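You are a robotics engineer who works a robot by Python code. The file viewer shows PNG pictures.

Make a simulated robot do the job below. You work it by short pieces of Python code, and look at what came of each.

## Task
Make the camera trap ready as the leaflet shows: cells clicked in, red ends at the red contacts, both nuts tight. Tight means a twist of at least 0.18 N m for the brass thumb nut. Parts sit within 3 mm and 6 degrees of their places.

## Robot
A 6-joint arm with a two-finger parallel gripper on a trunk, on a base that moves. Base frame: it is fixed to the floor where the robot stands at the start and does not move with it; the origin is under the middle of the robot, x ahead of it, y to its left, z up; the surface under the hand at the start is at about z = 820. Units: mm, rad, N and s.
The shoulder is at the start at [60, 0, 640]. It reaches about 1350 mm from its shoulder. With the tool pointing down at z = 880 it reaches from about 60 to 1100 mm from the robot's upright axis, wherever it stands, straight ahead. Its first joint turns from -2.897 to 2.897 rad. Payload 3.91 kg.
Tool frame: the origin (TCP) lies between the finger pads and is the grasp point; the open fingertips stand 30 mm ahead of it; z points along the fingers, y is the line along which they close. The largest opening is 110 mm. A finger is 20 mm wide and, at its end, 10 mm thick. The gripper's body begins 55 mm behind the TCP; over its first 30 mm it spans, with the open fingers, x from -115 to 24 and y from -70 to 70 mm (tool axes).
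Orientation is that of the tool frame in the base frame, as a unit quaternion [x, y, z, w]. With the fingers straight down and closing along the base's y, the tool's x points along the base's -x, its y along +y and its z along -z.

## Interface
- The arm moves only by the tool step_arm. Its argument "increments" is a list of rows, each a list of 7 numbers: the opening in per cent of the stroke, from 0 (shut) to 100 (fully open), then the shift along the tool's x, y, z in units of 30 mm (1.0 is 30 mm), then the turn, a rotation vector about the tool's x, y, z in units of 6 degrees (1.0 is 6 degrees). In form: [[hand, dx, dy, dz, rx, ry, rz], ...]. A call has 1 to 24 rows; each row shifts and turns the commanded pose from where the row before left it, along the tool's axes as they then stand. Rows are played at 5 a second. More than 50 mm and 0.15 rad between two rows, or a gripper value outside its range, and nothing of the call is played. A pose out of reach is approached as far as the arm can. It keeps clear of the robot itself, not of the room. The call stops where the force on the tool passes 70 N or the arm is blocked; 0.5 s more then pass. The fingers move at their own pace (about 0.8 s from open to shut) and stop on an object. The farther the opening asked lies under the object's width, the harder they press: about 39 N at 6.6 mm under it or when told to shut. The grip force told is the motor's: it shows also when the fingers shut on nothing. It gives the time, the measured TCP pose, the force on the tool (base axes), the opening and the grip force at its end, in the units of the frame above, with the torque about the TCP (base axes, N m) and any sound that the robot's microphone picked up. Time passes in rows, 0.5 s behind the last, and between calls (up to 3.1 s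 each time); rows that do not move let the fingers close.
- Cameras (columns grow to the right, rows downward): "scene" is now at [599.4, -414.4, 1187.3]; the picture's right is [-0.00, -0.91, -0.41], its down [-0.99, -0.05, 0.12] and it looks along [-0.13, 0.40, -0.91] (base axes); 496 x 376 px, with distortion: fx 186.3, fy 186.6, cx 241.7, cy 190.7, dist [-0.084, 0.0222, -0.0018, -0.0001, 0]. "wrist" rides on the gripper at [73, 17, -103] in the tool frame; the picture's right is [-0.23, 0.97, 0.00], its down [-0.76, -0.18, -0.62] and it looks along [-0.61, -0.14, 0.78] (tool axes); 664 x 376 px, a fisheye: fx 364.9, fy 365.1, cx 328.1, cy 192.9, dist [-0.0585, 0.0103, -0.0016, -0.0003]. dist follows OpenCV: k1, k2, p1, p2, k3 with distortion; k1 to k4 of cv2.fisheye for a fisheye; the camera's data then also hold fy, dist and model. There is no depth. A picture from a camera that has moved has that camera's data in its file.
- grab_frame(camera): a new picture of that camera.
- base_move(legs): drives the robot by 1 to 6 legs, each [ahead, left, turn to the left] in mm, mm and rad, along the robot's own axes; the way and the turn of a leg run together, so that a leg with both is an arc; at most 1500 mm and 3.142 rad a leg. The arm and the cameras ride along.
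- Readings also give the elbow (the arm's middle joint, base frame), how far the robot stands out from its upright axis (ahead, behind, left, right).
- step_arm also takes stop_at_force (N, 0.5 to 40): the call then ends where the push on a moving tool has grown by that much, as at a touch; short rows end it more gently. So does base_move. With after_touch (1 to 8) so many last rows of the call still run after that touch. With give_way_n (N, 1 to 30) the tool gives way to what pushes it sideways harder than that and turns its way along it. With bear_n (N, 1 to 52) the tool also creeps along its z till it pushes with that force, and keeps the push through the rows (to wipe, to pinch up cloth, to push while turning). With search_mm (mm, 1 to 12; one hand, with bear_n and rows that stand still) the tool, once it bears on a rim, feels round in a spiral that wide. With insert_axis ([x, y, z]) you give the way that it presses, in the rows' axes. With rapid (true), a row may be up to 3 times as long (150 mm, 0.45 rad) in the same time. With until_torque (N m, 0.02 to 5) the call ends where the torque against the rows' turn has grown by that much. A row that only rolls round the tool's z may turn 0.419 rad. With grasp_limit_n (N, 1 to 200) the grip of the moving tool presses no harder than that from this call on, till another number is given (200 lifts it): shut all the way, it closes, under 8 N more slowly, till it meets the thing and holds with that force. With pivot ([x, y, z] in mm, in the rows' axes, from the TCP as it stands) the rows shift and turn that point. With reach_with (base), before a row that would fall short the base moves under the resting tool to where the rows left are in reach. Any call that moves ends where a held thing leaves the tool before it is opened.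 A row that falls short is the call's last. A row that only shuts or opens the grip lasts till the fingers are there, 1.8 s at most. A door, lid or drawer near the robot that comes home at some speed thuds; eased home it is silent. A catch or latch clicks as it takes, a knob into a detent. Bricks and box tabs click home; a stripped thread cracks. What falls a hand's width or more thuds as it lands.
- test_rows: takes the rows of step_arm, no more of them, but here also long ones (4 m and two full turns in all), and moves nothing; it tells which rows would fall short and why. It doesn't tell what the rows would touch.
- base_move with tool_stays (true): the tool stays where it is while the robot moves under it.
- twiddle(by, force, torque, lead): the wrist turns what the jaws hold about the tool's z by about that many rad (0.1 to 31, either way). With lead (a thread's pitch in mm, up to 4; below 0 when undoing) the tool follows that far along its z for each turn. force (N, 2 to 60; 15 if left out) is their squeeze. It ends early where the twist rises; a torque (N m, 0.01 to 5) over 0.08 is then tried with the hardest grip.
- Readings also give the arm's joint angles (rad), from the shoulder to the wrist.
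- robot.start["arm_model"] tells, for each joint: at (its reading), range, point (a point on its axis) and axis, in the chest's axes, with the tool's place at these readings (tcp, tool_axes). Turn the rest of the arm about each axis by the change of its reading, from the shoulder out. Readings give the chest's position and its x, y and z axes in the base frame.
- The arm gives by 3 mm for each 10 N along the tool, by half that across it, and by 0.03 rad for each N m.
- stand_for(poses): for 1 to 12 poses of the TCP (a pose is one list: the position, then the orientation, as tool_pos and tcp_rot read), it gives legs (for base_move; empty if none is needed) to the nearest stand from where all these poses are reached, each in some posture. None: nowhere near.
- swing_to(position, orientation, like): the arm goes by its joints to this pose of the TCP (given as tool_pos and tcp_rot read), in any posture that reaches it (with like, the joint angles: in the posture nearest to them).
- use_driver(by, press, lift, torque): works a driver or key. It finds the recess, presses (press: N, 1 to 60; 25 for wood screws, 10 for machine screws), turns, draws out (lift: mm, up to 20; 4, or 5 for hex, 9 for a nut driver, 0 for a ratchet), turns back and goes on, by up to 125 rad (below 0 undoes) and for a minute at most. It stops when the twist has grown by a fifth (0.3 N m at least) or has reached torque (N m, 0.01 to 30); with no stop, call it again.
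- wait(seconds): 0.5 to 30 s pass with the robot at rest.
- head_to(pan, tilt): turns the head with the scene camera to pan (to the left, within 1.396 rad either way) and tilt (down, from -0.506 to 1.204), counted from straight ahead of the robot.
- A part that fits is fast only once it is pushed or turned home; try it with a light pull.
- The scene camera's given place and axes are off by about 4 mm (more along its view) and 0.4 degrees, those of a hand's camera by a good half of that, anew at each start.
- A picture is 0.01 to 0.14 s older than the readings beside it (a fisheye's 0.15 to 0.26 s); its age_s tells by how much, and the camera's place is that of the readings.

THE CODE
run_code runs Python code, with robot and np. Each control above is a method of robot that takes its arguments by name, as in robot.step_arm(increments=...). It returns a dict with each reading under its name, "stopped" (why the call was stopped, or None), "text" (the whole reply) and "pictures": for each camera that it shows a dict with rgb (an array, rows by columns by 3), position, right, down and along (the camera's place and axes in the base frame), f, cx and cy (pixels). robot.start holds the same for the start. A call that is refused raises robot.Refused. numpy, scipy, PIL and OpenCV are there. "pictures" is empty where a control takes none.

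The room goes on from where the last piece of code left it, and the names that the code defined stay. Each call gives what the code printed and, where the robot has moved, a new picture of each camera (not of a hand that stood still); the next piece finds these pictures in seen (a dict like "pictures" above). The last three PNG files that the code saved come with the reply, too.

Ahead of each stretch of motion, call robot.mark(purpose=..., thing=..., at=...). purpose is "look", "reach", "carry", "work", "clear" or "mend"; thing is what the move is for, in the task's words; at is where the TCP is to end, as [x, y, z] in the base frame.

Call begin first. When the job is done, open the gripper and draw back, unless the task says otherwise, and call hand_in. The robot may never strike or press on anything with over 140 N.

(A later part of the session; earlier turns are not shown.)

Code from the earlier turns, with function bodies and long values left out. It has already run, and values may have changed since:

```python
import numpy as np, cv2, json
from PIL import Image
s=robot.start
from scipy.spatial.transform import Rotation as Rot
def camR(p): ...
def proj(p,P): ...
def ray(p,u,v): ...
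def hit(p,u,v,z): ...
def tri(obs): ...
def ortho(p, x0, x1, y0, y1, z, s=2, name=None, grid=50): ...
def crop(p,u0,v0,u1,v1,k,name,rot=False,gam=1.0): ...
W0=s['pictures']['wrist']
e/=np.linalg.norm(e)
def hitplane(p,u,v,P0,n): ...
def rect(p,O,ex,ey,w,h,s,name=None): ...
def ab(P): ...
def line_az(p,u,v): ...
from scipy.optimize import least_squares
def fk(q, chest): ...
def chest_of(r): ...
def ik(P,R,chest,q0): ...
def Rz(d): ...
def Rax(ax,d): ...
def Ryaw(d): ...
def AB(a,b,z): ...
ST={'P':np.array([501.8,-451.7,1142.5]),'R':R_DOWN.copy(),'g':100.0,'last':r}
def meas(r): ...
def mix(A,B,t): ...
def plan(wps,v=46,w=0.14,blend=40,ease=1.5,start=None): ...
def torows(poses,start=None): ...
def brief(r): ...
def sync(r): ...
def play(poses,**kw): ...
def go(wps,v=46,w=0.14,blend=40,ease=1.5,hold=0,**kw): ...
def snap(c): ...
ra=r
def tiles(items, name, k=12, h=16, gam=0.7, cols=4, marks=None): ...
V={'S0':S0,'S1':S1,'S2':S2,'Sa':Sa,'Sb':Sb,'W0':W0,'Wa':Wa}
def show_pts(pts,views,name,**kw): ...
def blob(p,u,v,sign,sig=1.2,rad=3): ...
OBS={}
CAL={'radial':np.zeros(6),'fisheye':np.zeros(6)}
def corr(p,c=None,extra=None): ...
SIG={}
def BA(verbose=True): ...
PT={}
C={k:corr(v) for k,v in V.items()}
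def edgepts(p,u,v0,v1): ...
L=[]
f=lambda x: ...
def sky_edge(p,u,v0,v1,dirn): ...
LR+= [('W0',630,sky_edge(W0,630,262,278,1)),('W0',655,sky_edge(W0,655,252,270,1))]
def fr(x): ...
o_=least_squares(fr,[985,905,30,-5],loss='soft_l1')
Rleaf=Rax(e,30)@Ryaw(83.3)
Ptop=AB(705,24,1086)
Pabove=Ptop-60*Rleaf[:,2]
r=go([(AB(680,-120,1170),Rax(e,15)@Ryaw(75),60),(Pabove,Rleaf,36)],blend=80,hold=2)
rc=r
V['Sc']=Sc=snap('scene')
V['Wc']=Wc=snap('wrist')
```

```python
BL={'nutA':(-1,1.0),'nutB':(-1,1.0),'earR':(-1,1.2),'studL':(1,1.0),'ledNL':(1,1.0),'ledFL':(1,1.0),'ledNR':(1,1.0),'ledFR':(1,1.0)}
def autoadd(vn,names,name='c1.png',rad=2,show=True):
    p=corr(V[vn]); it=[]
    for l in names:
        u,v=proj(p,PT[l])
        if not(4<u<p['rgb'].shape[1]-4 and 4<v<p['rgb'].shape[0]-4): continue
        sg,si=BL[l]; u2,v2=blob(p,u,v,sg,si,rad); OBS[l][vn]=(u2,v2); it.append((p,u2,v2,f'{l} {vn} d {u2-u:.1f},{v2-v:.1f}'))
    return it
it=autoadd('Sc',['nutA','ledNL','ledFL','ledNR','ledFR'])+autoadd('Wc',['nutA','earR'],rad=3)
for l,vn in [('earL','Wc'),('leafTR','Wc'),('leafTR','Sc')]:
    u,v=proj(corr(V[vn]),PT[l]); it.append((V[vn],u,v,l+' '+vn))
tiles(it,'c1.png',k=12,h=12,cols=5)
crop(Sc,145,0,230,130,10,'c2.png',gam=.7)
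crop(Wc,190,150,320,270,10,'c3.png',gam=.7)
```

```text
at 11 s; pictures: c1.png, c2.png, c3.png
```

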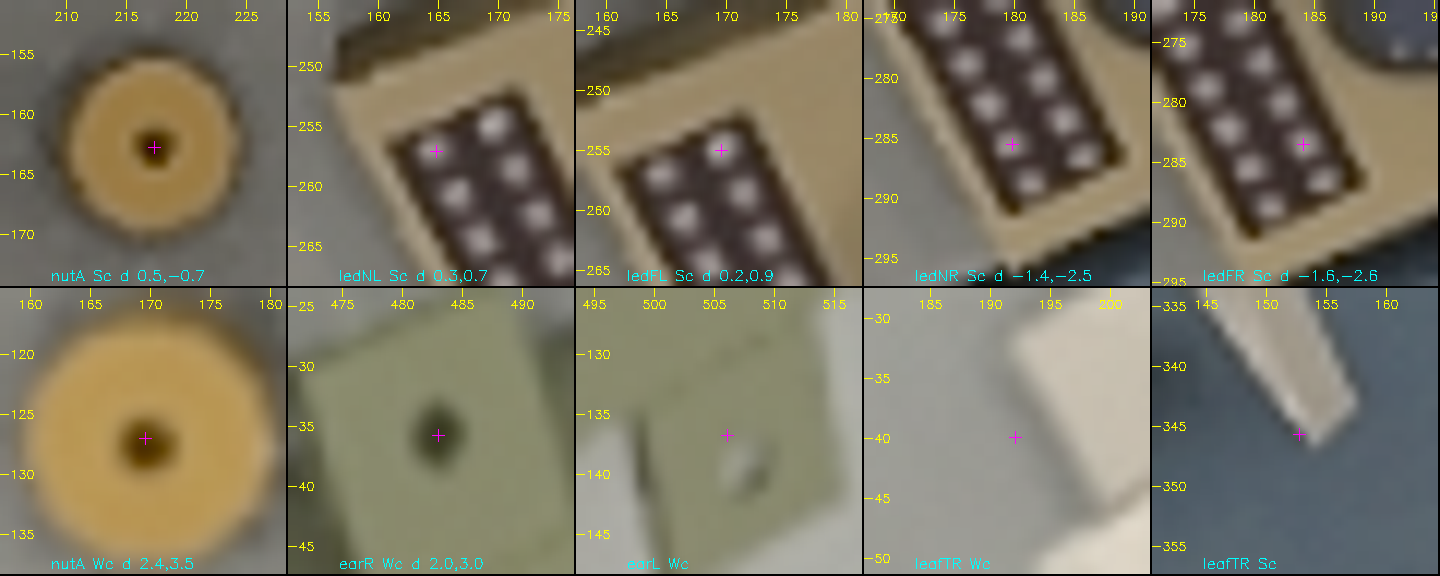

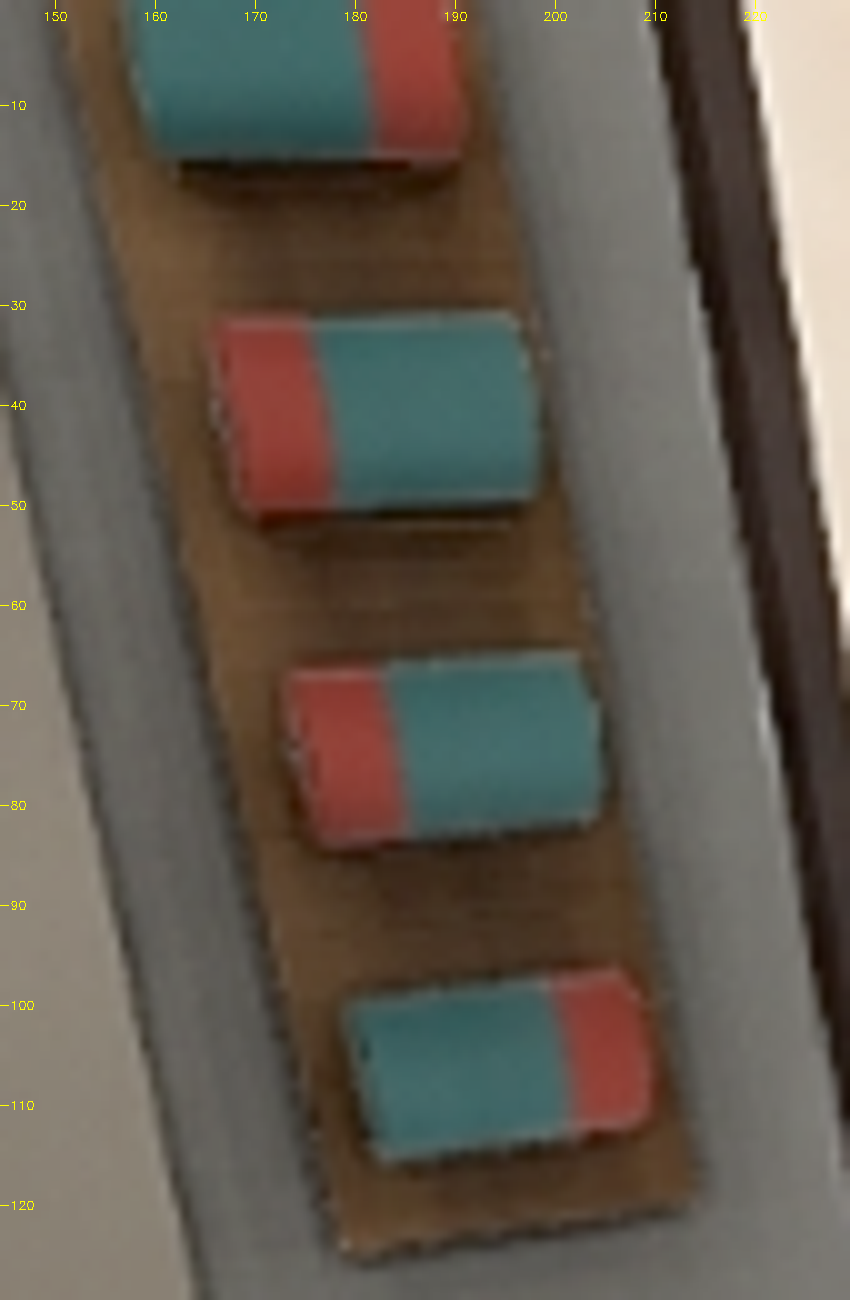

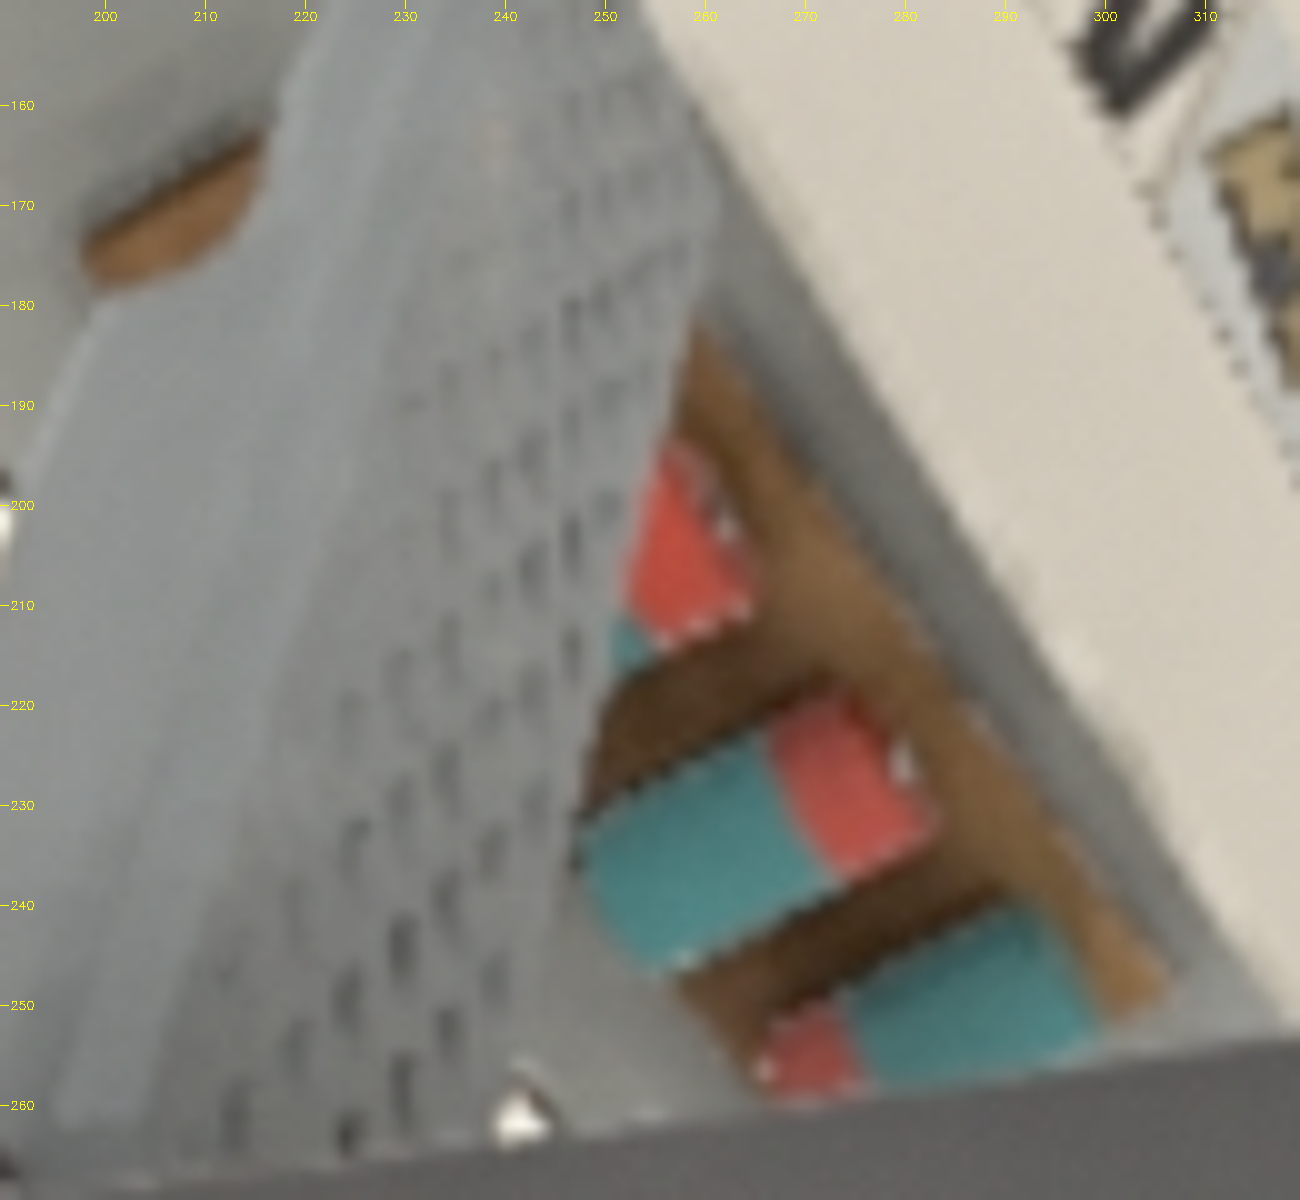

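```python
V['Sc']=Sc=seen['scene']; V['Wc']=Wc=seen['wrist']
OBS['ledNR']['Sc']=blob(Sc,181.3,288.7,1,1,1); OBS['ledFR']['Sc']=blob(Sc,185.7,286.7,1,1,1)
OBS['nutA']['Wc']=blob(Wc,169.5,127.5,-1,1.3,2); OBS['earR']['Wc']=blob(Wc,483,36,-1,1.3,2)
OBS['earL']['Wc']=(507.5,139.2); OBS['leafTR']['Sc']=(153.7,346.6); OBS['leafTR']['Wc']=(194.5,49.5)
OBS['plateBR']={'Sc':(183.3,213.5),'S2':(251.5,253.5),'S0':(244.5,106),'Wa':(281.5,133),'Wc':(191.8,32)}; SIG['plateBR']=.7
D=BA()
C={k:corr(v) for k,v in V.items()}
def rays(p,U,Vv):
    x=(U-p['cx'])/p['f']; y=(Vv-p['cy'])/p['fy']; d=p['dist']
    if p['model']=='fisheye':
        td=np.hypot(x,y); th=td.copy()
        for _ in range(12): th-=(th*(1+d[0]*th**2+d[1]*th**4+d[2]*th**6+d[3]*th**8)-td)/(1+3*d[0]*th**2+5*d[1]*th**4+7*d[2]*th**6+9*d[3]*th**8)
        sc=np.sin(th)/np.maximum(td,1e-9); r=np.stack([x*sc,y*sc,np.cos(th)],-1)
    else:
        K=np.array([[p['f'],0,p['cx']],[0,p['fy'],p['cy']],[0,0,1.]])
        q=cv2.undistortPointsIter(np.stack([U,Vv],-1).reshape(-1,1,2).astype(float),K,np.array(d,float),None,None,(3,50,1e-9)).reshape(*U.shape,2)
        r=np.concatenate([q,np.ones(U.shape+(1,))],-1); r/=np.linalg.norm(r,axis=-1,keepdims=True)
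    return r@camR(p)
from scipy.ndimage import map_coordinates
def cyl_outline(p,c,ax,R,h0,h1,ring=None):
    # outline points of a cylinder as seen from p, with outward 3D offsets
    o=np.asarray(p['position'])-c; h=o@ax; rad=o-h*ax; dist=np.linalg.norm(rad); u=rad/dist; v=np.cross(ax,u); al=np.arccos(min(R/dist,1))
    P=[];N=[];tag=[]
    for sg in (1,-1):
        nn=u*np.cos(al)+sg*v*np.sin(al)
        for t in np.linspace(h0+3,h1-3,9): P.append(c+ax*t+R*nn); N.append(ax); tag.append('side')
    for hh,sg in ((h0,-1),(h1,1)):
        vis=(h-hh)*sg>0
        for a in np.linspace(-.8,.8,7):
            a=np.pi+a*(np.pi-al) if vis else a*al
            P.append(c+ax*hh+R*(u*np.cos(a)+v*np.sin(a))); N.append(-u*np.sin(a)+v*np.cos(a)); tag.append('end')
    if ring is not None:
        for a in np.linspace(-.7,.7,7)*al: P.append(c+ax*ring+R*(u*np.cos(a)+v*np.sin(a))); N.append(-u*np.sin(a)+v*np.cos(a)); tag.append('ring')
    return np.array(P),np.array(N),tag
def edge_search(p,P,T,rng=2.5,minmag=6):
    uv=proj(p,P); t=proj(p,P+0.3*T)-uv; t/=np.maximum(np.linalg.norm(t,axis=1,keepdims=True),1e-9); nn=np.c_[-t[:,1],t[:,0]]
    ss=np.arange(-rng-.5,rng+.51,.25); img=p['rgb'].astype(float); acc=0
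    for off in (-.7,0,.7):
        Q=uv[:,None]+ss[None,:,None]*nn[:,None]+off*t[:,None]
        acc=acc+np.stack([map_coordinates(img[...,k],[Q[...,1],Q[...,0]],order=1,mode='nearest') for k in range(3)],-1)/3
    g=np.linalg.norm(acc[:,4:]-acc[:,:-4],axis=-1); s2=ss[2:-2]
    j=(g*np.exp(-.5*(s2/(rng*1.2))**2)).argmax(1); out=np.zeros(len(P)); ok=np.zeros(len(P),bool)
    for i,jj in enumerate(j):
        lo,hi=max(jj-3,0),min(jj+4,len(s2)); wv=np.maximum(g[i,lo:hi]-.5*g[i,jj],0)
        out[i]=(s2[lo:hi]*wv).sum()/max(wv.sum(),1e-9); ok[i]=g[i,jj]>minmag and 0<jj<len(s2)-1
    H,Wd=img.shape[:2]; ok&=(uv[:,0]>2)&(uv[:,0]<Wd-3)&(uv[:,1]>2)&(uv[:,1]<H-3)
    return uv+out[:,None]*nn,nn,ok
def fit_edges(model,x0,sig,views,rngs=(3,2,1.5,1.2),mask=None,minmag=6):
    # model(x,p,vn)->(P,T)
    x=np.array(x0,float); x0=np.array(x0,float); sig=np.array(sig,float)
    for rng in rngs:
        M={}
        for vn,p in views.items():
            P,T=model(x,p,vn); q,nn,ok=edge_search(p,P,T,rng,minmag)
            if mask: ok&=mask(vn,q)
            M[vn]=(q,nn,ok)
        def f(y):
            res=[(y-x0)/sig]
            for vn,p in views.items():
                q,nn,ok=M[vn]; res.append((((proj(p,model(y,p,vn)[0])-q)*nn).sum(1))[ok]/.3)
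            return np.concatenate(res)
        o=least_squares(f,x,loss='cauchy',f_scale=1.2,x_scale=np.minimum(sig,1)); x=o.x
    sd=np.sqrt(np.diag(np.linalg.pinv(o.jac.T@o.jac)))
    return x,sd,np.median(np.abs(o.fun[len(x):]))*.3
def overlay(model,x,views,name,k=8,pad=8,gam=.7,maxw=1900):
    T=[]
    for vn,p in views.items():
        uv=proj(p,model(x,p,vn)[0]); H,Wd=p['rgb'].shape[:2]; uv=uv[(uv[:,0]>0)&(uv[:,0]<Wd)&(uv[:,1]>0)&(uv[:,1]<H)]
        if not len(uv): continue
        u0,v0=np.maximum(uv.min(0)-pad,0).astype(int); u1,v1=np.minimum(uv.max(0)+pad,[Wd,H]).astype(int)
        kk=max(1,min(k,int(950/max(u1-u0,v1-v0))))
        a=(255*(p['rgb'][v0:v1,u0:u1]/255.)**gam).astype(np.uint8); a=np.array(Image.fromarray(a).resize(((u1-u0)*kk,(v1-v0)*kk),Image.BICUBIC))
        for u,v in uv: cv2.circle(a,(int((u-u0+.5)*kk),int((v-v0+.5)*kk)),1,(255,0,255),-1)
        cv2.putText(a,vn,(4,14),0,.5,(255,255,0),1); T.append(a)
    rows=[[]]
    for a in T:
        if sum(b.shape[1] for b in rows[-1])+a.shape[1]>maxw and rows[-1]: rows.append([])
        rows[-1].append(a)
    rr=[np.hstack([np.pad(a,((0,max(b.shape[0] for b in row)-a.shape[0]),(0,4),(0,0))) for a in row]) for row in rows]
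    Image.fromarray(np.vstack([np.pad(a,((0,4),(0,max(b.shape[1] for b in rr)-a.shape[1]),(0,0))) for a in rr])).save(name)
RED=[1,-1,-1,1]
def cellsmodel(x,p,vn):
    z,R,L,ring,yaw=x[:5]; ax=Rz(yaw)@np.array([1.,0,0]); PP=[];TT=[]
    for i in range(4):
        if vn=='S0' and i>1 or vn=='Wc' and i<2 or vn=='S1' and i>0: continue
        P,T,_=cyl_outline(p,np.array([x[5+2*i],x[6+2*i],z]),ax*RED[i],R,-L/2,L/2,ring); PP.append(P);TT.append(T)
    return np.vstack(PP),np.vstack(TT)
x0=[845,13,49,9,-5]+sum([AB(a,b,0)[:2].tolist() for a,b in [(805,19),(804,70),(803,121),(802,172)]],[])
vs={k:C[k] for k in ('S0','S2','Sc','Wc')}
xc,sd,md=fit_edges(cellsmodel,x0,[10,2,4,3,5]+[10]*8,vs); print(xc.round(1),sd.round(1),md)
print([ab([xc[5+2*i],xc[6+2*i],xc[0]]) for i in range(4)])
overlay(cellsmodel,xc,vs,'c1.png')
```

```text
radial [ 1.4  0.3 -1.6] [ 0.08  0.71 -0.03] +- [1.  0.8 0.7] [0.11 0.12 0.08]
fisheye [-1.2 -1.6 -4.9] [-0.35 -0.2  -0.01] +- [1.1 1.  0.8] [0.13 0.12 0.09]
nutA [ 819.6 -181.8  831.5] ab [835.5 -83.  831.5] +- [1.7 0.6 2.2] maxres 0.7
nutB [477.1 193.8 832.3] ab [450.7 249.2 832.3] +- [2.1 7.6 5.9] maxres 0.6
earR [405.7 -71.8 870.3] ab [411.4 -23.1 870.3] +- [0.7 1.4 2.6] maxres 0.3
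studL [ 419.3 -208.5  921.2] ab [ 441.1 -157.1  921.2] +- [1.2 1.7 3.3] maxres 0.4
ledNL [ 657.3 -330.9  837.3] ab [ 692.  -250.3  837.3] +- [1.  0.6 2. ] maxres 0.2
ledFL [ 667.6 -330.7  837.3] ab [ 702.2 -249.   837.3] +- [1.  0.6 2. ] maxres 0.2
ledNR [ 658.8 -421.8  837.1] ab [ 704.3 -340.4  837.1] +- [1.  0.9 2.1] maxres 0.3
ledFR [ 669.2 -421.6  836.7] ab [ 714.6 -339.   836.7] +- [1.1 0.9 2.1] maxres 0.2
earL [416.7 107.8 870.1] ab [400.9 156.6 870.1] +- [1.5 3.6 3.6] maxres 0.3
leafBR [ 529.5 -240.2  823.5] ab [ 554.3 -175.5  823.5] +- [0.8 0.8 2.7] maxres 0.8
leafTR [ 680.6 -258.6 1084.2] ab [ 706.5 -175.8 1084.2] +- [0.9 0.7 1. ] maxres 0.9
leafTL [ 728.   145.4 1085. ] ab [ 705.6  231.  1085. ] +- [ 3.  10.   3.2] maxres 1.3
plateBR [ 723.  -262.5  817.7] ab [ 749.1 -174.6  817.7] +- [1.4 0.8 2.7] maxres 0.5
[838.2  13.4  47.8   9.9  -4.4 806.5 -71.5 812.7 -19.2 817.1  33.6 818.8
  79.2] [0.2 0.1 0.2 0.1 0.3 0.2 0.1 0.2 0.2 0.2 0.2 0.2 0.3] 0.21647663379737603
[array([809.2,  25. , 838.2]), array([809.2,  77.7, 838.2]), array([807.3, 130.5, 838.2]), array([803.6, 176.1, 838.2])]
at 11 s; pictures: c1.png
```

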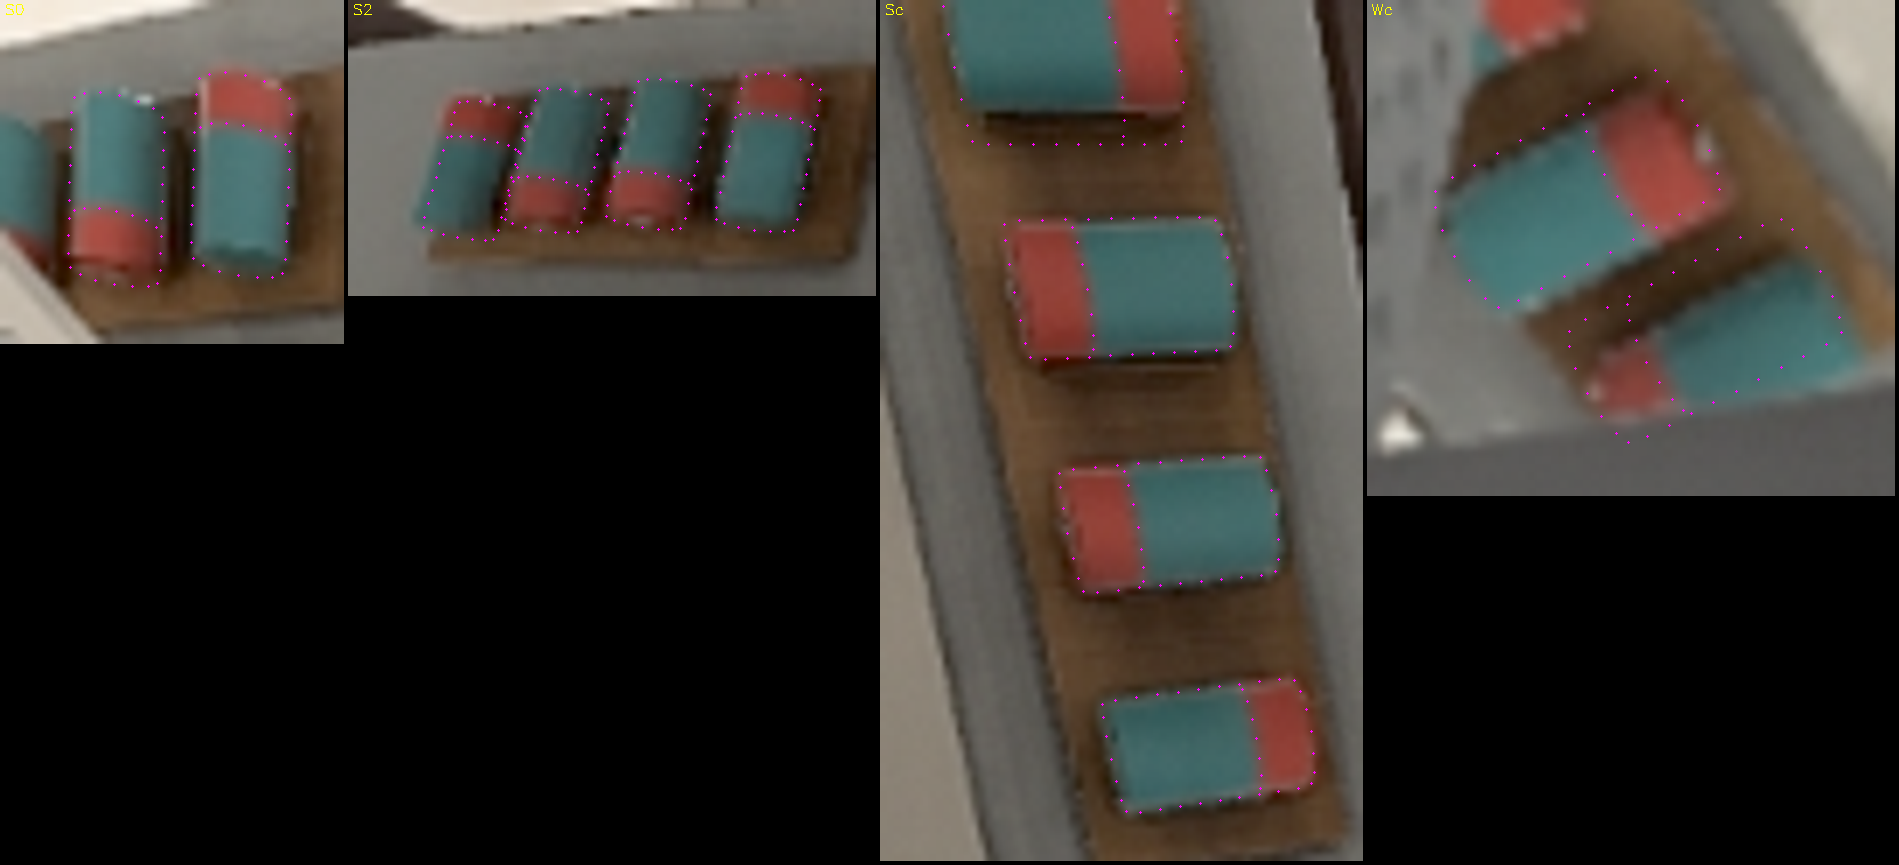

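```python
def T_(l,*o):
    X,res=tri([(C[v],u,w) for v,u,w in o]); print(l,X.round(1),'ab',ab(X),res); return X
T_('lantern knob',('S1',101.5,188.5),('Sa',125.5,92.5))
T_('lantern lid near',('S1',114,200),('Sa',124,112))
T_('lantern base',('S1',141,196),('Sa',152,133.5),('S0',43,204))
T_('green leaflet top right',('S1',93.5,86),('Sa',226.5,8),('S2',14,205))
T_('green leaflet top left',('S1',78,104.5),('Sa',185,3))
print('green leaflet foot',ab(hit(C['S2'],107,219.5,821)),ab(hit(C['Sa'],225,120,821)))
T_('post joint',('S1',122,62),('S2',64,188),('Sa',258,26))
T_('red tray corner',('S1',158,168),('Sa',193,132),('S0',65,169))
for vn,u,v in [('Sb',330,10),('Sb',350,110),('Sb',372,240),('Sb',383,320),('Sa',131,180),('Sa',145,310),('S1',180,250)]: print('wall foot',vn,ab(hit(C[vn],u,v,0)))
T_('rack corner near right',('Sc',178.7,125),('S2',193,239.5),('S0',179.5,94.3))
T_('rack corner far right',('Sc',214.5,119.5),('S2',196,215.8),('S0',180.5,65),('Wc',197.5,176))
T_('rack corner near left',('Wc',306.5,247.5),('S2',140.5,238.5))
T_('gusset R foot',('Sc',167,177),('S2',217.5,257),('S0',207,111))
print('gusset L foot',ab(hit(C['Sc'],133.5,23,822)))
g=hitplane(C['S2'],165,272,AB(0,-90,0),e); print('gusset pt',ab(g),ab(hitplane(C['Sc'],108,217,AB(0,-90,0),e)))
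T_('pipe1',('S0',412,243.5),('W0',253.5,56)); T_('pipe2',('S0',466,317),('W0',172.5,2))
T_('blue leaflet foot',('Sc',192.5,339.5),('W0',240.5,126.5),('S0',453,154))
print('mat left edge',ab(hit(C['Sa'],158,211,820)),ab(hit(C['Sa'],225,160,820)),ab(hit(C['S2'],128,215,820)),'right',ab(hit(C['S2'],343,188,820)),ab(hit(C['S0'],313,325,820)))
```

```text
lantern knob [ 503.3  595.5 1042.6] ab [ 428.9  651.2 1042.6] [[-0.1, 0.1], [0.2, 0.0]]
lantern lid near [437.2 645.2 988.3] ab [357.4 692.6 988.3] [[-0.3, 0.3], [0.6, 0.0]]
lantern base [447.1 623.3 865.4] ab [369.7 672.  865.4] [[0.1, -0.0], [-0.1, -0.0], [-0.2, -0.0]]
green leaflet top right [ 853.1  355.5 1083.4] ab [ 804.8  454.4 1083.4] [[-0.3, 0.0], [0.2, 1.1], [-0.3, -0.4]]
green leaflet top left [ 933.   930.1 1064.5] ab [ 815.7 1034.5 1064.5] [[-0.0, -0.0], [-0.0, 0.0]]
green leaflet foot [847.3 466.4 821. ] [651.6 483.2 821. ]
post joint [1011.   502.4  955.1] ab [944.1 619.1 955.1] [[0.4, 4.2], [1.2, -0.4], [2.5, -3.4]]
red tray corner [590.7 436.8 848.9] ab [534.6 504.  848.9] [[-0.2, 0.2], [0.6, -0.3], [0.2, 0.3]]
wall foot Sb [-744.9 1678.5    0. ]
wall foot Sb [-732.5  625.4    0. ]
wall foot Sb [-705.1 -482.9    0. ]
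wall foot Sb [ -684.1 -1099.4     0. ]
wall foot Sa [-750.6 1980.9    0. ]
wall foot Sa [-720.9  375.     0. ]
wall foot S1 [-764.9 1778.9    0. ]
rack corner near right [771.8 -95.4 821.1] ab [777.6  -2.9 821.1] [[0.7, 0.1], [-0.3, 0.3], [0.2, 0.2]]
rack corner far right [839.  -99.5 823.3] ab [844.9   1.  823.3] [[-0.4, -0.8], [0.0, -0.1], [-0.6, -0.0], [-1.2, -1.5]]
rack corner near left [792.9 120.3 821.4] ab [772.9 213.7 821.4] [[-1.7, 1.2], [-0.1, 1.1]]
gusset R foot [ 719.9 -180.   829.5] ab [736.2 -93.1 829.5] [[0.7, 0.0], [-0.5, 0.4], [0.4, 0.1]]
gusset L foot [737.2 163.2 822. ]
gusset pt [692.2 -90.  972.4] [ 684.9  -90.  1014.6]
pipe1 [ 505.4 -529.7  913.6] ab [ 564.9 -465.8  913.6] [[-0.8, -0.0], [-0.7, 0.5]]
pipe2 [ 423.9 -588.8  915.4] ab [ 490.9 -534.2  915.4] [[-1.2, -0.3], [-0.7, 0.5]]
blue leaflet foot [ 620.3 -606.   817.9] ab [ 688.  -527.9  817.9] [[-0.2, -0.1], [-0.2, 0.4], [0.1, -0.0]]
mat left edge [296.5 313.  820. ] [577.6 314.9 820. ] [861.7 332.8 820. ] right [ 887.7 -372.2  820. ] [ 315.6 -389.7  820. ]
at 11 s; pictures: none, as the robot has not moved
```

```python
def intool(p,r):
    P,R=meas(r); q=dict(p); q['position']=R.T@(p['position']-P)
    for k in ('right','down','along'): q[k]=R.T@p[k]
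    return q
WT=intool(C['W0'],s); print(WT['position'],camR(WT))
for l,uv in [('bar front L',(104,277)),('bar front R',(563,208))]: print(l,hitplane(WT,*uv,np.array([0,0,-55.]),np.array([0,0,1.])).round(1))
for xx in (16,20,24):
    print(xx,[hitplane(WT,*uv,np.array([xx,0,0.]),np.array([1.,0,0])).round(1)[1:].tolist() for uv in [(104,277),(563,208),(598,272),(81,335),(585,289),(90,343),(630,375),(72,375)]])
for l,uv,y in [('L tip +x',(200,146),-55),('L tip -x',(216,178),-55),('R tip',(457,94),55),('R tip -x',(458,137),55),('L root',(142,272),-55),('R root',(503,219),55)]: print(l,hitplane(WT,*uv,np.array([0,y,0.]),np.array([0,1.,0])).round(1))
for l,uv in [('R outer tip',(474,93)),('R shoulder',(500,120)),('R sh2',(515,122)),('R base',(572,198)),('L outer',(190,148)),('L sh',(168,183)),('L sh2',(153,191)),('L base',(119,268))]: print(l,hitplane(WT,*uv,np.array([10.,0,0]),np.array([1.,0,0])).round(1))
crop(W0,80,70,620,376,3,'c1.png',gam=.7)
```

```text
[  78.49529814   16.12866233 -105.64572807] [[-0.23141399  0.97285482  0.00102995]
 [-0.7578765  -0.17961288 -0.62718611]
 [-0.60997604 -0.14592021  0.77886874]]
bar front L [ 23.9 -61.3 -55. ]
bar front R [ 22.5  56.7 -55. ]
16 [[-72.5, -47.6], [61.4, -49.1], [61.0, -70.2], [-72.2, -70.3], [55.8, -73.1], [-66.5, -72.6], [58.3, -95.5], [-69.9, -83.9]]
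20 [[-66.9, -51.4], [58.5, -52.7], [58.2, -72.4], [-66.5, -72.5], [53.2, -75.2], [-61.2, -74.7], [55.6, -96.1], [-64.4, -85.3]]
24 [[-61.2, -55.1], [55.6, -56.3], [55.3, -74.7], [-60.8, -74.8], [50.7, -77.3], [-55.9, -76.9], [52.9, -96.8], [-58.9, -86.7]]
L tip +x [ 16.5 -55.   21.5]
L tip -x [ -1.3 -55.   21.9]
R tip [12.5 55.  28.1]
R tip -x [-10.2  55.   30.5]
L root [ 16.2 -55.  -47.1]
R root [ -8.3  55.  -25.7]
R outer tip [10.  64.  31.7]
R shoulder [10.  65.6  6.3]
R sh2 [10.  70.8  3.3]
R base [ 10.   70.7 -40.8]
L outer [ 10.  -68.5  35.7]
L sh [ 10.  -70.4   8.6]
L sh2 [ 10.  -77.3   5.2]
L base [ 10.  -74.8 -38.3]
at 11 s; pictures: c1.png
```

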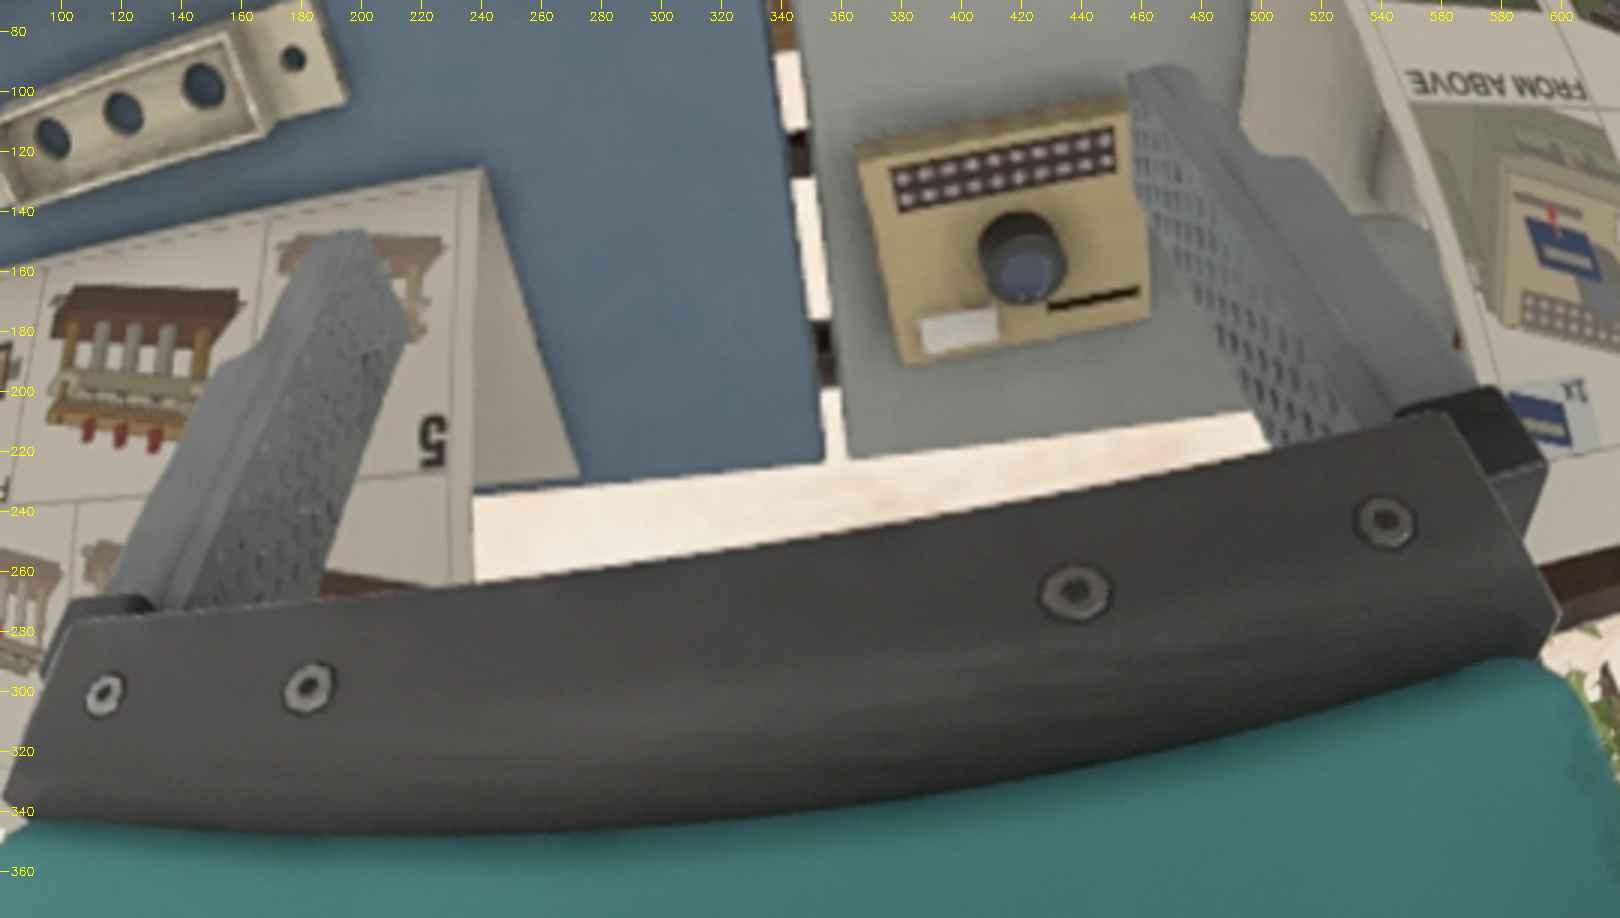

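```python
WN=intool(W0,s)
it=[]
for vn,wd in (('W0',109.8),('Wa',109.8),('Wc',63.9)):
    for sy in (-1,1):
        for sx in (1,-1):
            u,v=proj(WN,np.array([10.*sx,sy*wd/2,30])); it.append((V[vn],u,v,f'{vn} x{sx} y{sy} {u:.1f},{v:.1f}'))
for u,v in [(114.3,301),(182.5,298.7),(438.3,267),(541.5,243.3)]:
    u,v=blob(W0,u,v,-1,2.2,2); it.append((W0,u,v,f'{u:.1f},{v:.1f}')); print(u,v,hitplane(WN,u,v,np.array([24,0,0.]),np.array([1.,0,0])).round(1))
tiles(it,'c1.png',k=11,h=16,cols=4)
```

```text
114.09504450112581 300.59779077768326 [ 24.  -46.5 -63.6]
182.17047782242298 298.57160544395447 [ 24.  -25.8 -63.8]
438.13486033678055 266.6476157903671 [ 24.   24.  -64.2]
541.7714436650276 243.06905709207058 [ 24.   44.4 -64.4]
at 11 s; pictures: c1.png
```

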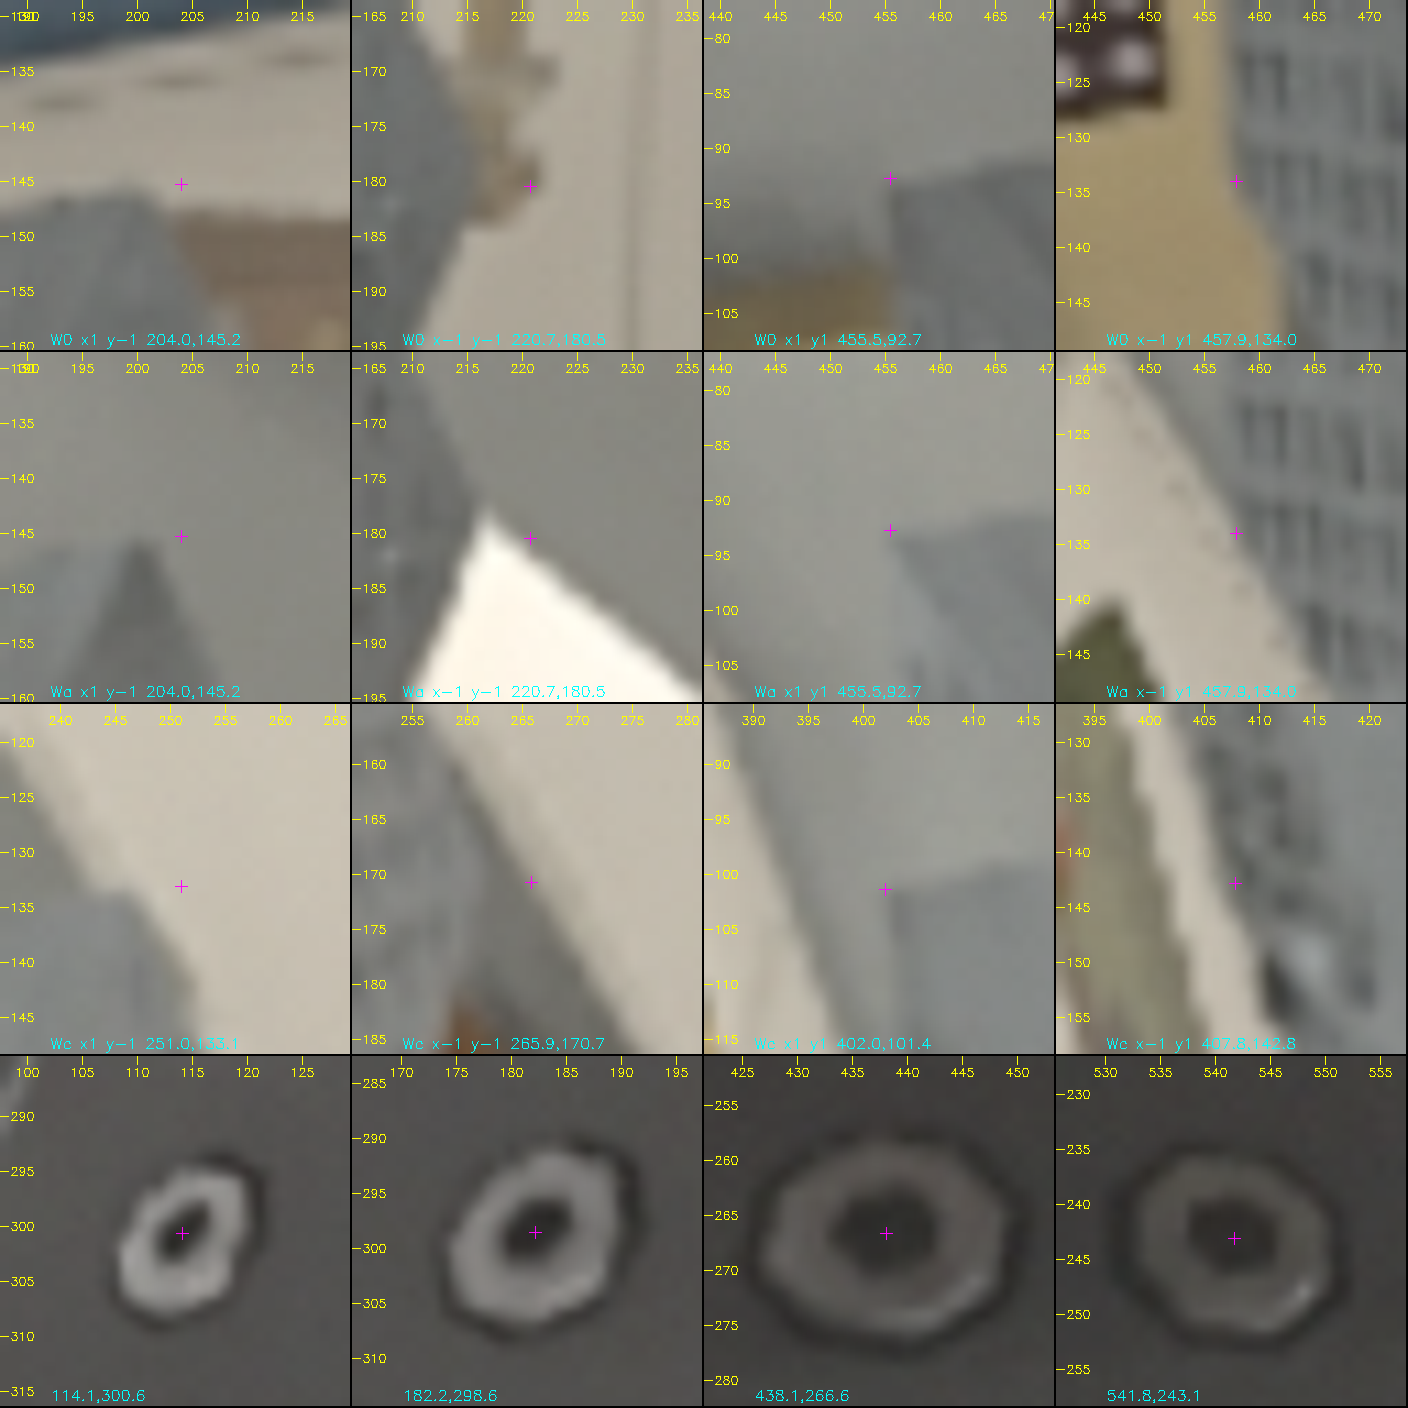

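```python
STOP={'S0':0,'S1':0,'S2':0,'W0':0,'Sa':1,'Sb':1,'Wa':1,'Sc':2,'Wc':2}
TCPS={0:np.array(s['tool_pos']),1:np.array(ra['tool_pos']),2:np.array(rc['tool_pos'])}
FING=[(109.8,1,-1,200.5,145.8),(109.8,-1,-1,216.7,179),(109.8,1,1,455.2,93.2),(109.8,-1,1,457.7,135),(63.9,1,-1,247,133.8),(63.9,1,1,402.3,102)]
SCR=np.array([[114.1,300.6],[182.2,298.6],[438.1,266.6],[541.8,243.1]])
EX={}; FS={'radial':0.,'fisheye':0.}
def adj(p,c,st=None,tcp=None,hd=None,fs=0.):
    q=corr(p,c if hd is None else c+np.r_[0,0,0,hd])
    q['f']=p['f']*(1+fs); q['fy']=p['fy']*(1+fs)
    if st is not None:
        Rr=Rot.from_rotvec(st[3:]).as_matrix(); q['position']=tcp+st[:3]+Rr@(q['position']-tcp)
        for k in ('right','down','along'): q[k]=Rr@q[k]
    return q
def BA(verbose=True):
    names=[l for l in OBS if len(OBS[l])>=2]; vs=sorted({v for l in names for v in OBS[l]}); sts=sorted({STOP[v] for v in vs}); ns=len(sts); nv=len(vs)
    X0=np.array([tri([(corr(V[vn]),*uv) for vn,uv in OBS[l].items()])[0] for l in names])
    pri=np.r_[3,3,4,[np.radians(.4)]*3,1.5,1.5,2,[np.radians(.25)]*3,.003,.003,.7,.5,.7,1,5,5,5]
    ps=np.r_[.6,.6,.8,[np.radians(.1)]*3]; n0=21
    def cams(x):
        c={'radial':x[:6],'fisheye':x[6:12]}; fs={'radial':x[12],'fisheye':x[13]}
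        st=x[n0:n0+6*ns].reshape(-1,6); hd=x[n0+6*ns:n0+6*ns+3*nv].reshape(-1,3)
        return {vn:adj(V[vn],c[V[vn]['model']],st[sts.index(STOP[vn])],TCPS[STOP[vn]],hd[j],fs[V[vn]['model']]) for j,vn in enumerate(vs)},st,hd
    IDX={vn:[i for i,l in enumerate(names) if vn in OBS[l]] for vn in vs}
    UV={vn:np.array([OBS[names[i]][vn] for i in IDX[vn]]) for vn in vs}; SG={vn:np.array([SIG.get(names[i],.3) for i in IDX[vn]])[:,None] for vn in vs}
    def f(x,det=False):
        cs,st,hd=cams(x); X=x[n0+6*ns+3*nv:].reshape(-1,3)
        res=[x[:n0]/pri,(st/ps).ravel(),(hd/np.radians(.04)).ravel()]; D={}
        w=adj(WN,x[6:12],fs=x[13])
        F=np.array([[sx*(10+x[15]),sy*(wd/2+x[14]),30+x[16]] for wd,sx,sy,_,_ in FING]); ef=proj(w,F)-np.array([t[3:] for t in FING])
        Sx=np.array([[24+x[17],y,-64+x[20]] for y in (-45.5-x[18],-25-x[19],25+x[19],45.5+x[18])]); es=proj(w,Sx)-SCR
        res+=[ef.ravel()/.6,es.ravel()/.4]; D['fing']={'f':ef.round(1).tolist(),'s':es.round(1).tolist()}
        for vn in vs:
            er=proj(cs[vn],X[IDX[vn]])-UV[vn]; res.append((er/SG[vn]).ravel())
            if det:
                for i,e_ in zip(IDX[vn],er): D.setdefault(names[i],{})[vn]=e_.round(1).tolist()
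        return D if det else np.concatenate(res)
    x0=np.r_[CAL['radial'],CAL['fisheye'],np.zeros(9+6*ns+3*nv),X0.ravel()]
    o=least_squares(f,x0,loss='soft_l1',f_scale=2,x_scale='jac',max_nfev=40)
    CAL['radial']=o.x[:6].copy(); CAL['fisheye']=o.x[6:12].copy(); FS['radial'],FS['fisheye']=o.x[12:14]
    sd=np.sqrt(np.diag(np.linalg.inv(o.jac.T@o.jac))); cs,st,hd=cams(o.x); C.update(cs)
    X=o.x[n0+6*ns+3*nv:].reshape(-1,3); D=f(o.x,True); SD=sd[n0+6*ns+3*nv:].reshape(-1,3)
    for k,i in (('radial',0),('fisheye',6)): print(k,CAL[k][:3].round(1),np.degrees(CAL[k][3:]).round(2),'+-',sd[i:i+3].round(1),np.degrees(sd[i+3:i+6]).round(2))
    print('fs',o.x[12:14].round(4),'hand',o.x[14:21].round(1),'fing res',np.abs(D['fing']['f']).max(),np.abs(D['fing']['s']).max())
    for k,t in zip(sts,st): print('  stop',k,t[:3].round(1),np.degrees(t[3:]).round(2))
    for l,x,s_ in zip(names,X,SD):
        PT[l]=x
        if verbose is True or (verbose and any(l.startswith(t) for t in verbose)): print(l,x.round(1),'ab',ab(x),'+-',s_.round(1),'maxres',max(np.abs(v).max() for v in D[l].values()))
    return D
def cal(p): return adj(p,CAL[p['model']],fs=FS[p['model']])
D=BA()
x0=[839,13,49,9,-5]+sum([AB(a,b,0)[:2].tolist() for a,b in [(809,25),(808,77),(806,130),(804,182)]],[])
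vs={k:C[k] for k in ('S0','S2','Sc','Wc')}
xc,sd,md=fit_edges(cellsmodel,x0,[10,2,4,3,5]+[10]*8,vs); print(xc.round(1),sd.round(1),md)
print([ab([xc[5+2*i],xc[6+2*i],xc[0]]) for i in range(4)])
overlay(cellsmodel,xc,vs,'c1.png')
```

```text
radial [-1.4  0.4 -1.3] [ 0.03  0.72 -0.1 ] +- [0.8 0.9 1. ] [0.14 0.12 0.07]
fisheye [ 1.4  0.2 -3. ] [-0.27 -0.14 -0.2 ] +- [0.3 0.6 1.3] [0.13 0.1  0.06]
fs [-0.0008 -0.0048] hand [ 1.8 -0.  -0.8 -0.7  1.8  1.  -1.4] fing res 1.1 0.4
  stop 0 [-0.8 -0.1  0.8] [0.03 0.01 0.11]
  stop 1 [0.4 0.8 0.5] [ 0.08 -0.04  0.05]
  stop 2 [ 0.4 -0.7 -1.7] [-0.05 -0.02 -0.07]
nutA [ 815.7 -180.8  837.6] ab [831.4 -82.5 837.6] +- [1.7 1.2 2.4] maxres 0.7
nutB [474.7 194.5 835.5] ab [448.2 249.6 835.5] +- [2.4 7.9 6. ] maxres 0.7
earR [404.4 -70.8 872.9] ab [410.  -22.2 872.9] +- [1.1 1.7 2.4] maxres 0.2
studL [ 419.  -207.7  925.2] ab [ 440.7 -156.4  925.2] +- [1.4 1.9 3.4] maxres 0.3
ledNL [ 656.  -328.3  840.7] ab [ 690.4 -247.9  840.7] +- [1.  0.8 2.2] maxres 0.2
ledFL [ 666.2 -328.1  840.9] ab [ 700.5 -246.5  840.9] +- [1.  0.8 2.2] maxres 0.3
ledNR [ 657.9 -418.7  840.5] ab [ 703.  -337.5  840.5] +- [1.  0.9 2.3] maxres 0.2
ledFR [ 668.2 -418.5  840.1] ab [ 713.3 -336.   840.1] +- [1.1 0.9 2.3] maxres 0.3
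earL [414.5 108.6 872.4] ab [398.7 157.1 872.4] +- [1.8 3.9 3.6] maxres 0.4
leafBR [ 528.3 -238.1  826.2] ab [ 552.9 -173.5  826.2] +- [0.9 1.1 2.7] maxres 0.8
leafTR [ 679.7 -255.2 1085.4] ab [ 705.2 -172.5 1085.4] +- [0.8 0.8 1.2] maxres 0.5
leafTL [ 725.1  146.4 1087.7] ab [ 702.5  231.6 1087.7] +- [ 2.9 10.4  3.3] maxres 1.3
plateBR [ 721.  -260.3  822.3] ab [ 746.8 -172.7  822.3] +- [1.4 1.1 2.9] maxres 0.7
[845.1  13.   46.9   9.7  -4.6 802.3 -73.2 808.5 -22.4 812.8  28.9 815.5
  79.9] [0.2 0.1 0.2 0.1 0.2 0.2 0.1 0.2 0.2 0.2 0.2 0.2 0.2] 0.2085696181066131
[array([805.3,  22.7, 845.1]), array([805.4,  74. , 845.1]), array([803.6, 125.4, 845.1]), array([800.2, 176.3, 845.1])]
at 11 s; pictures: c1.png
```

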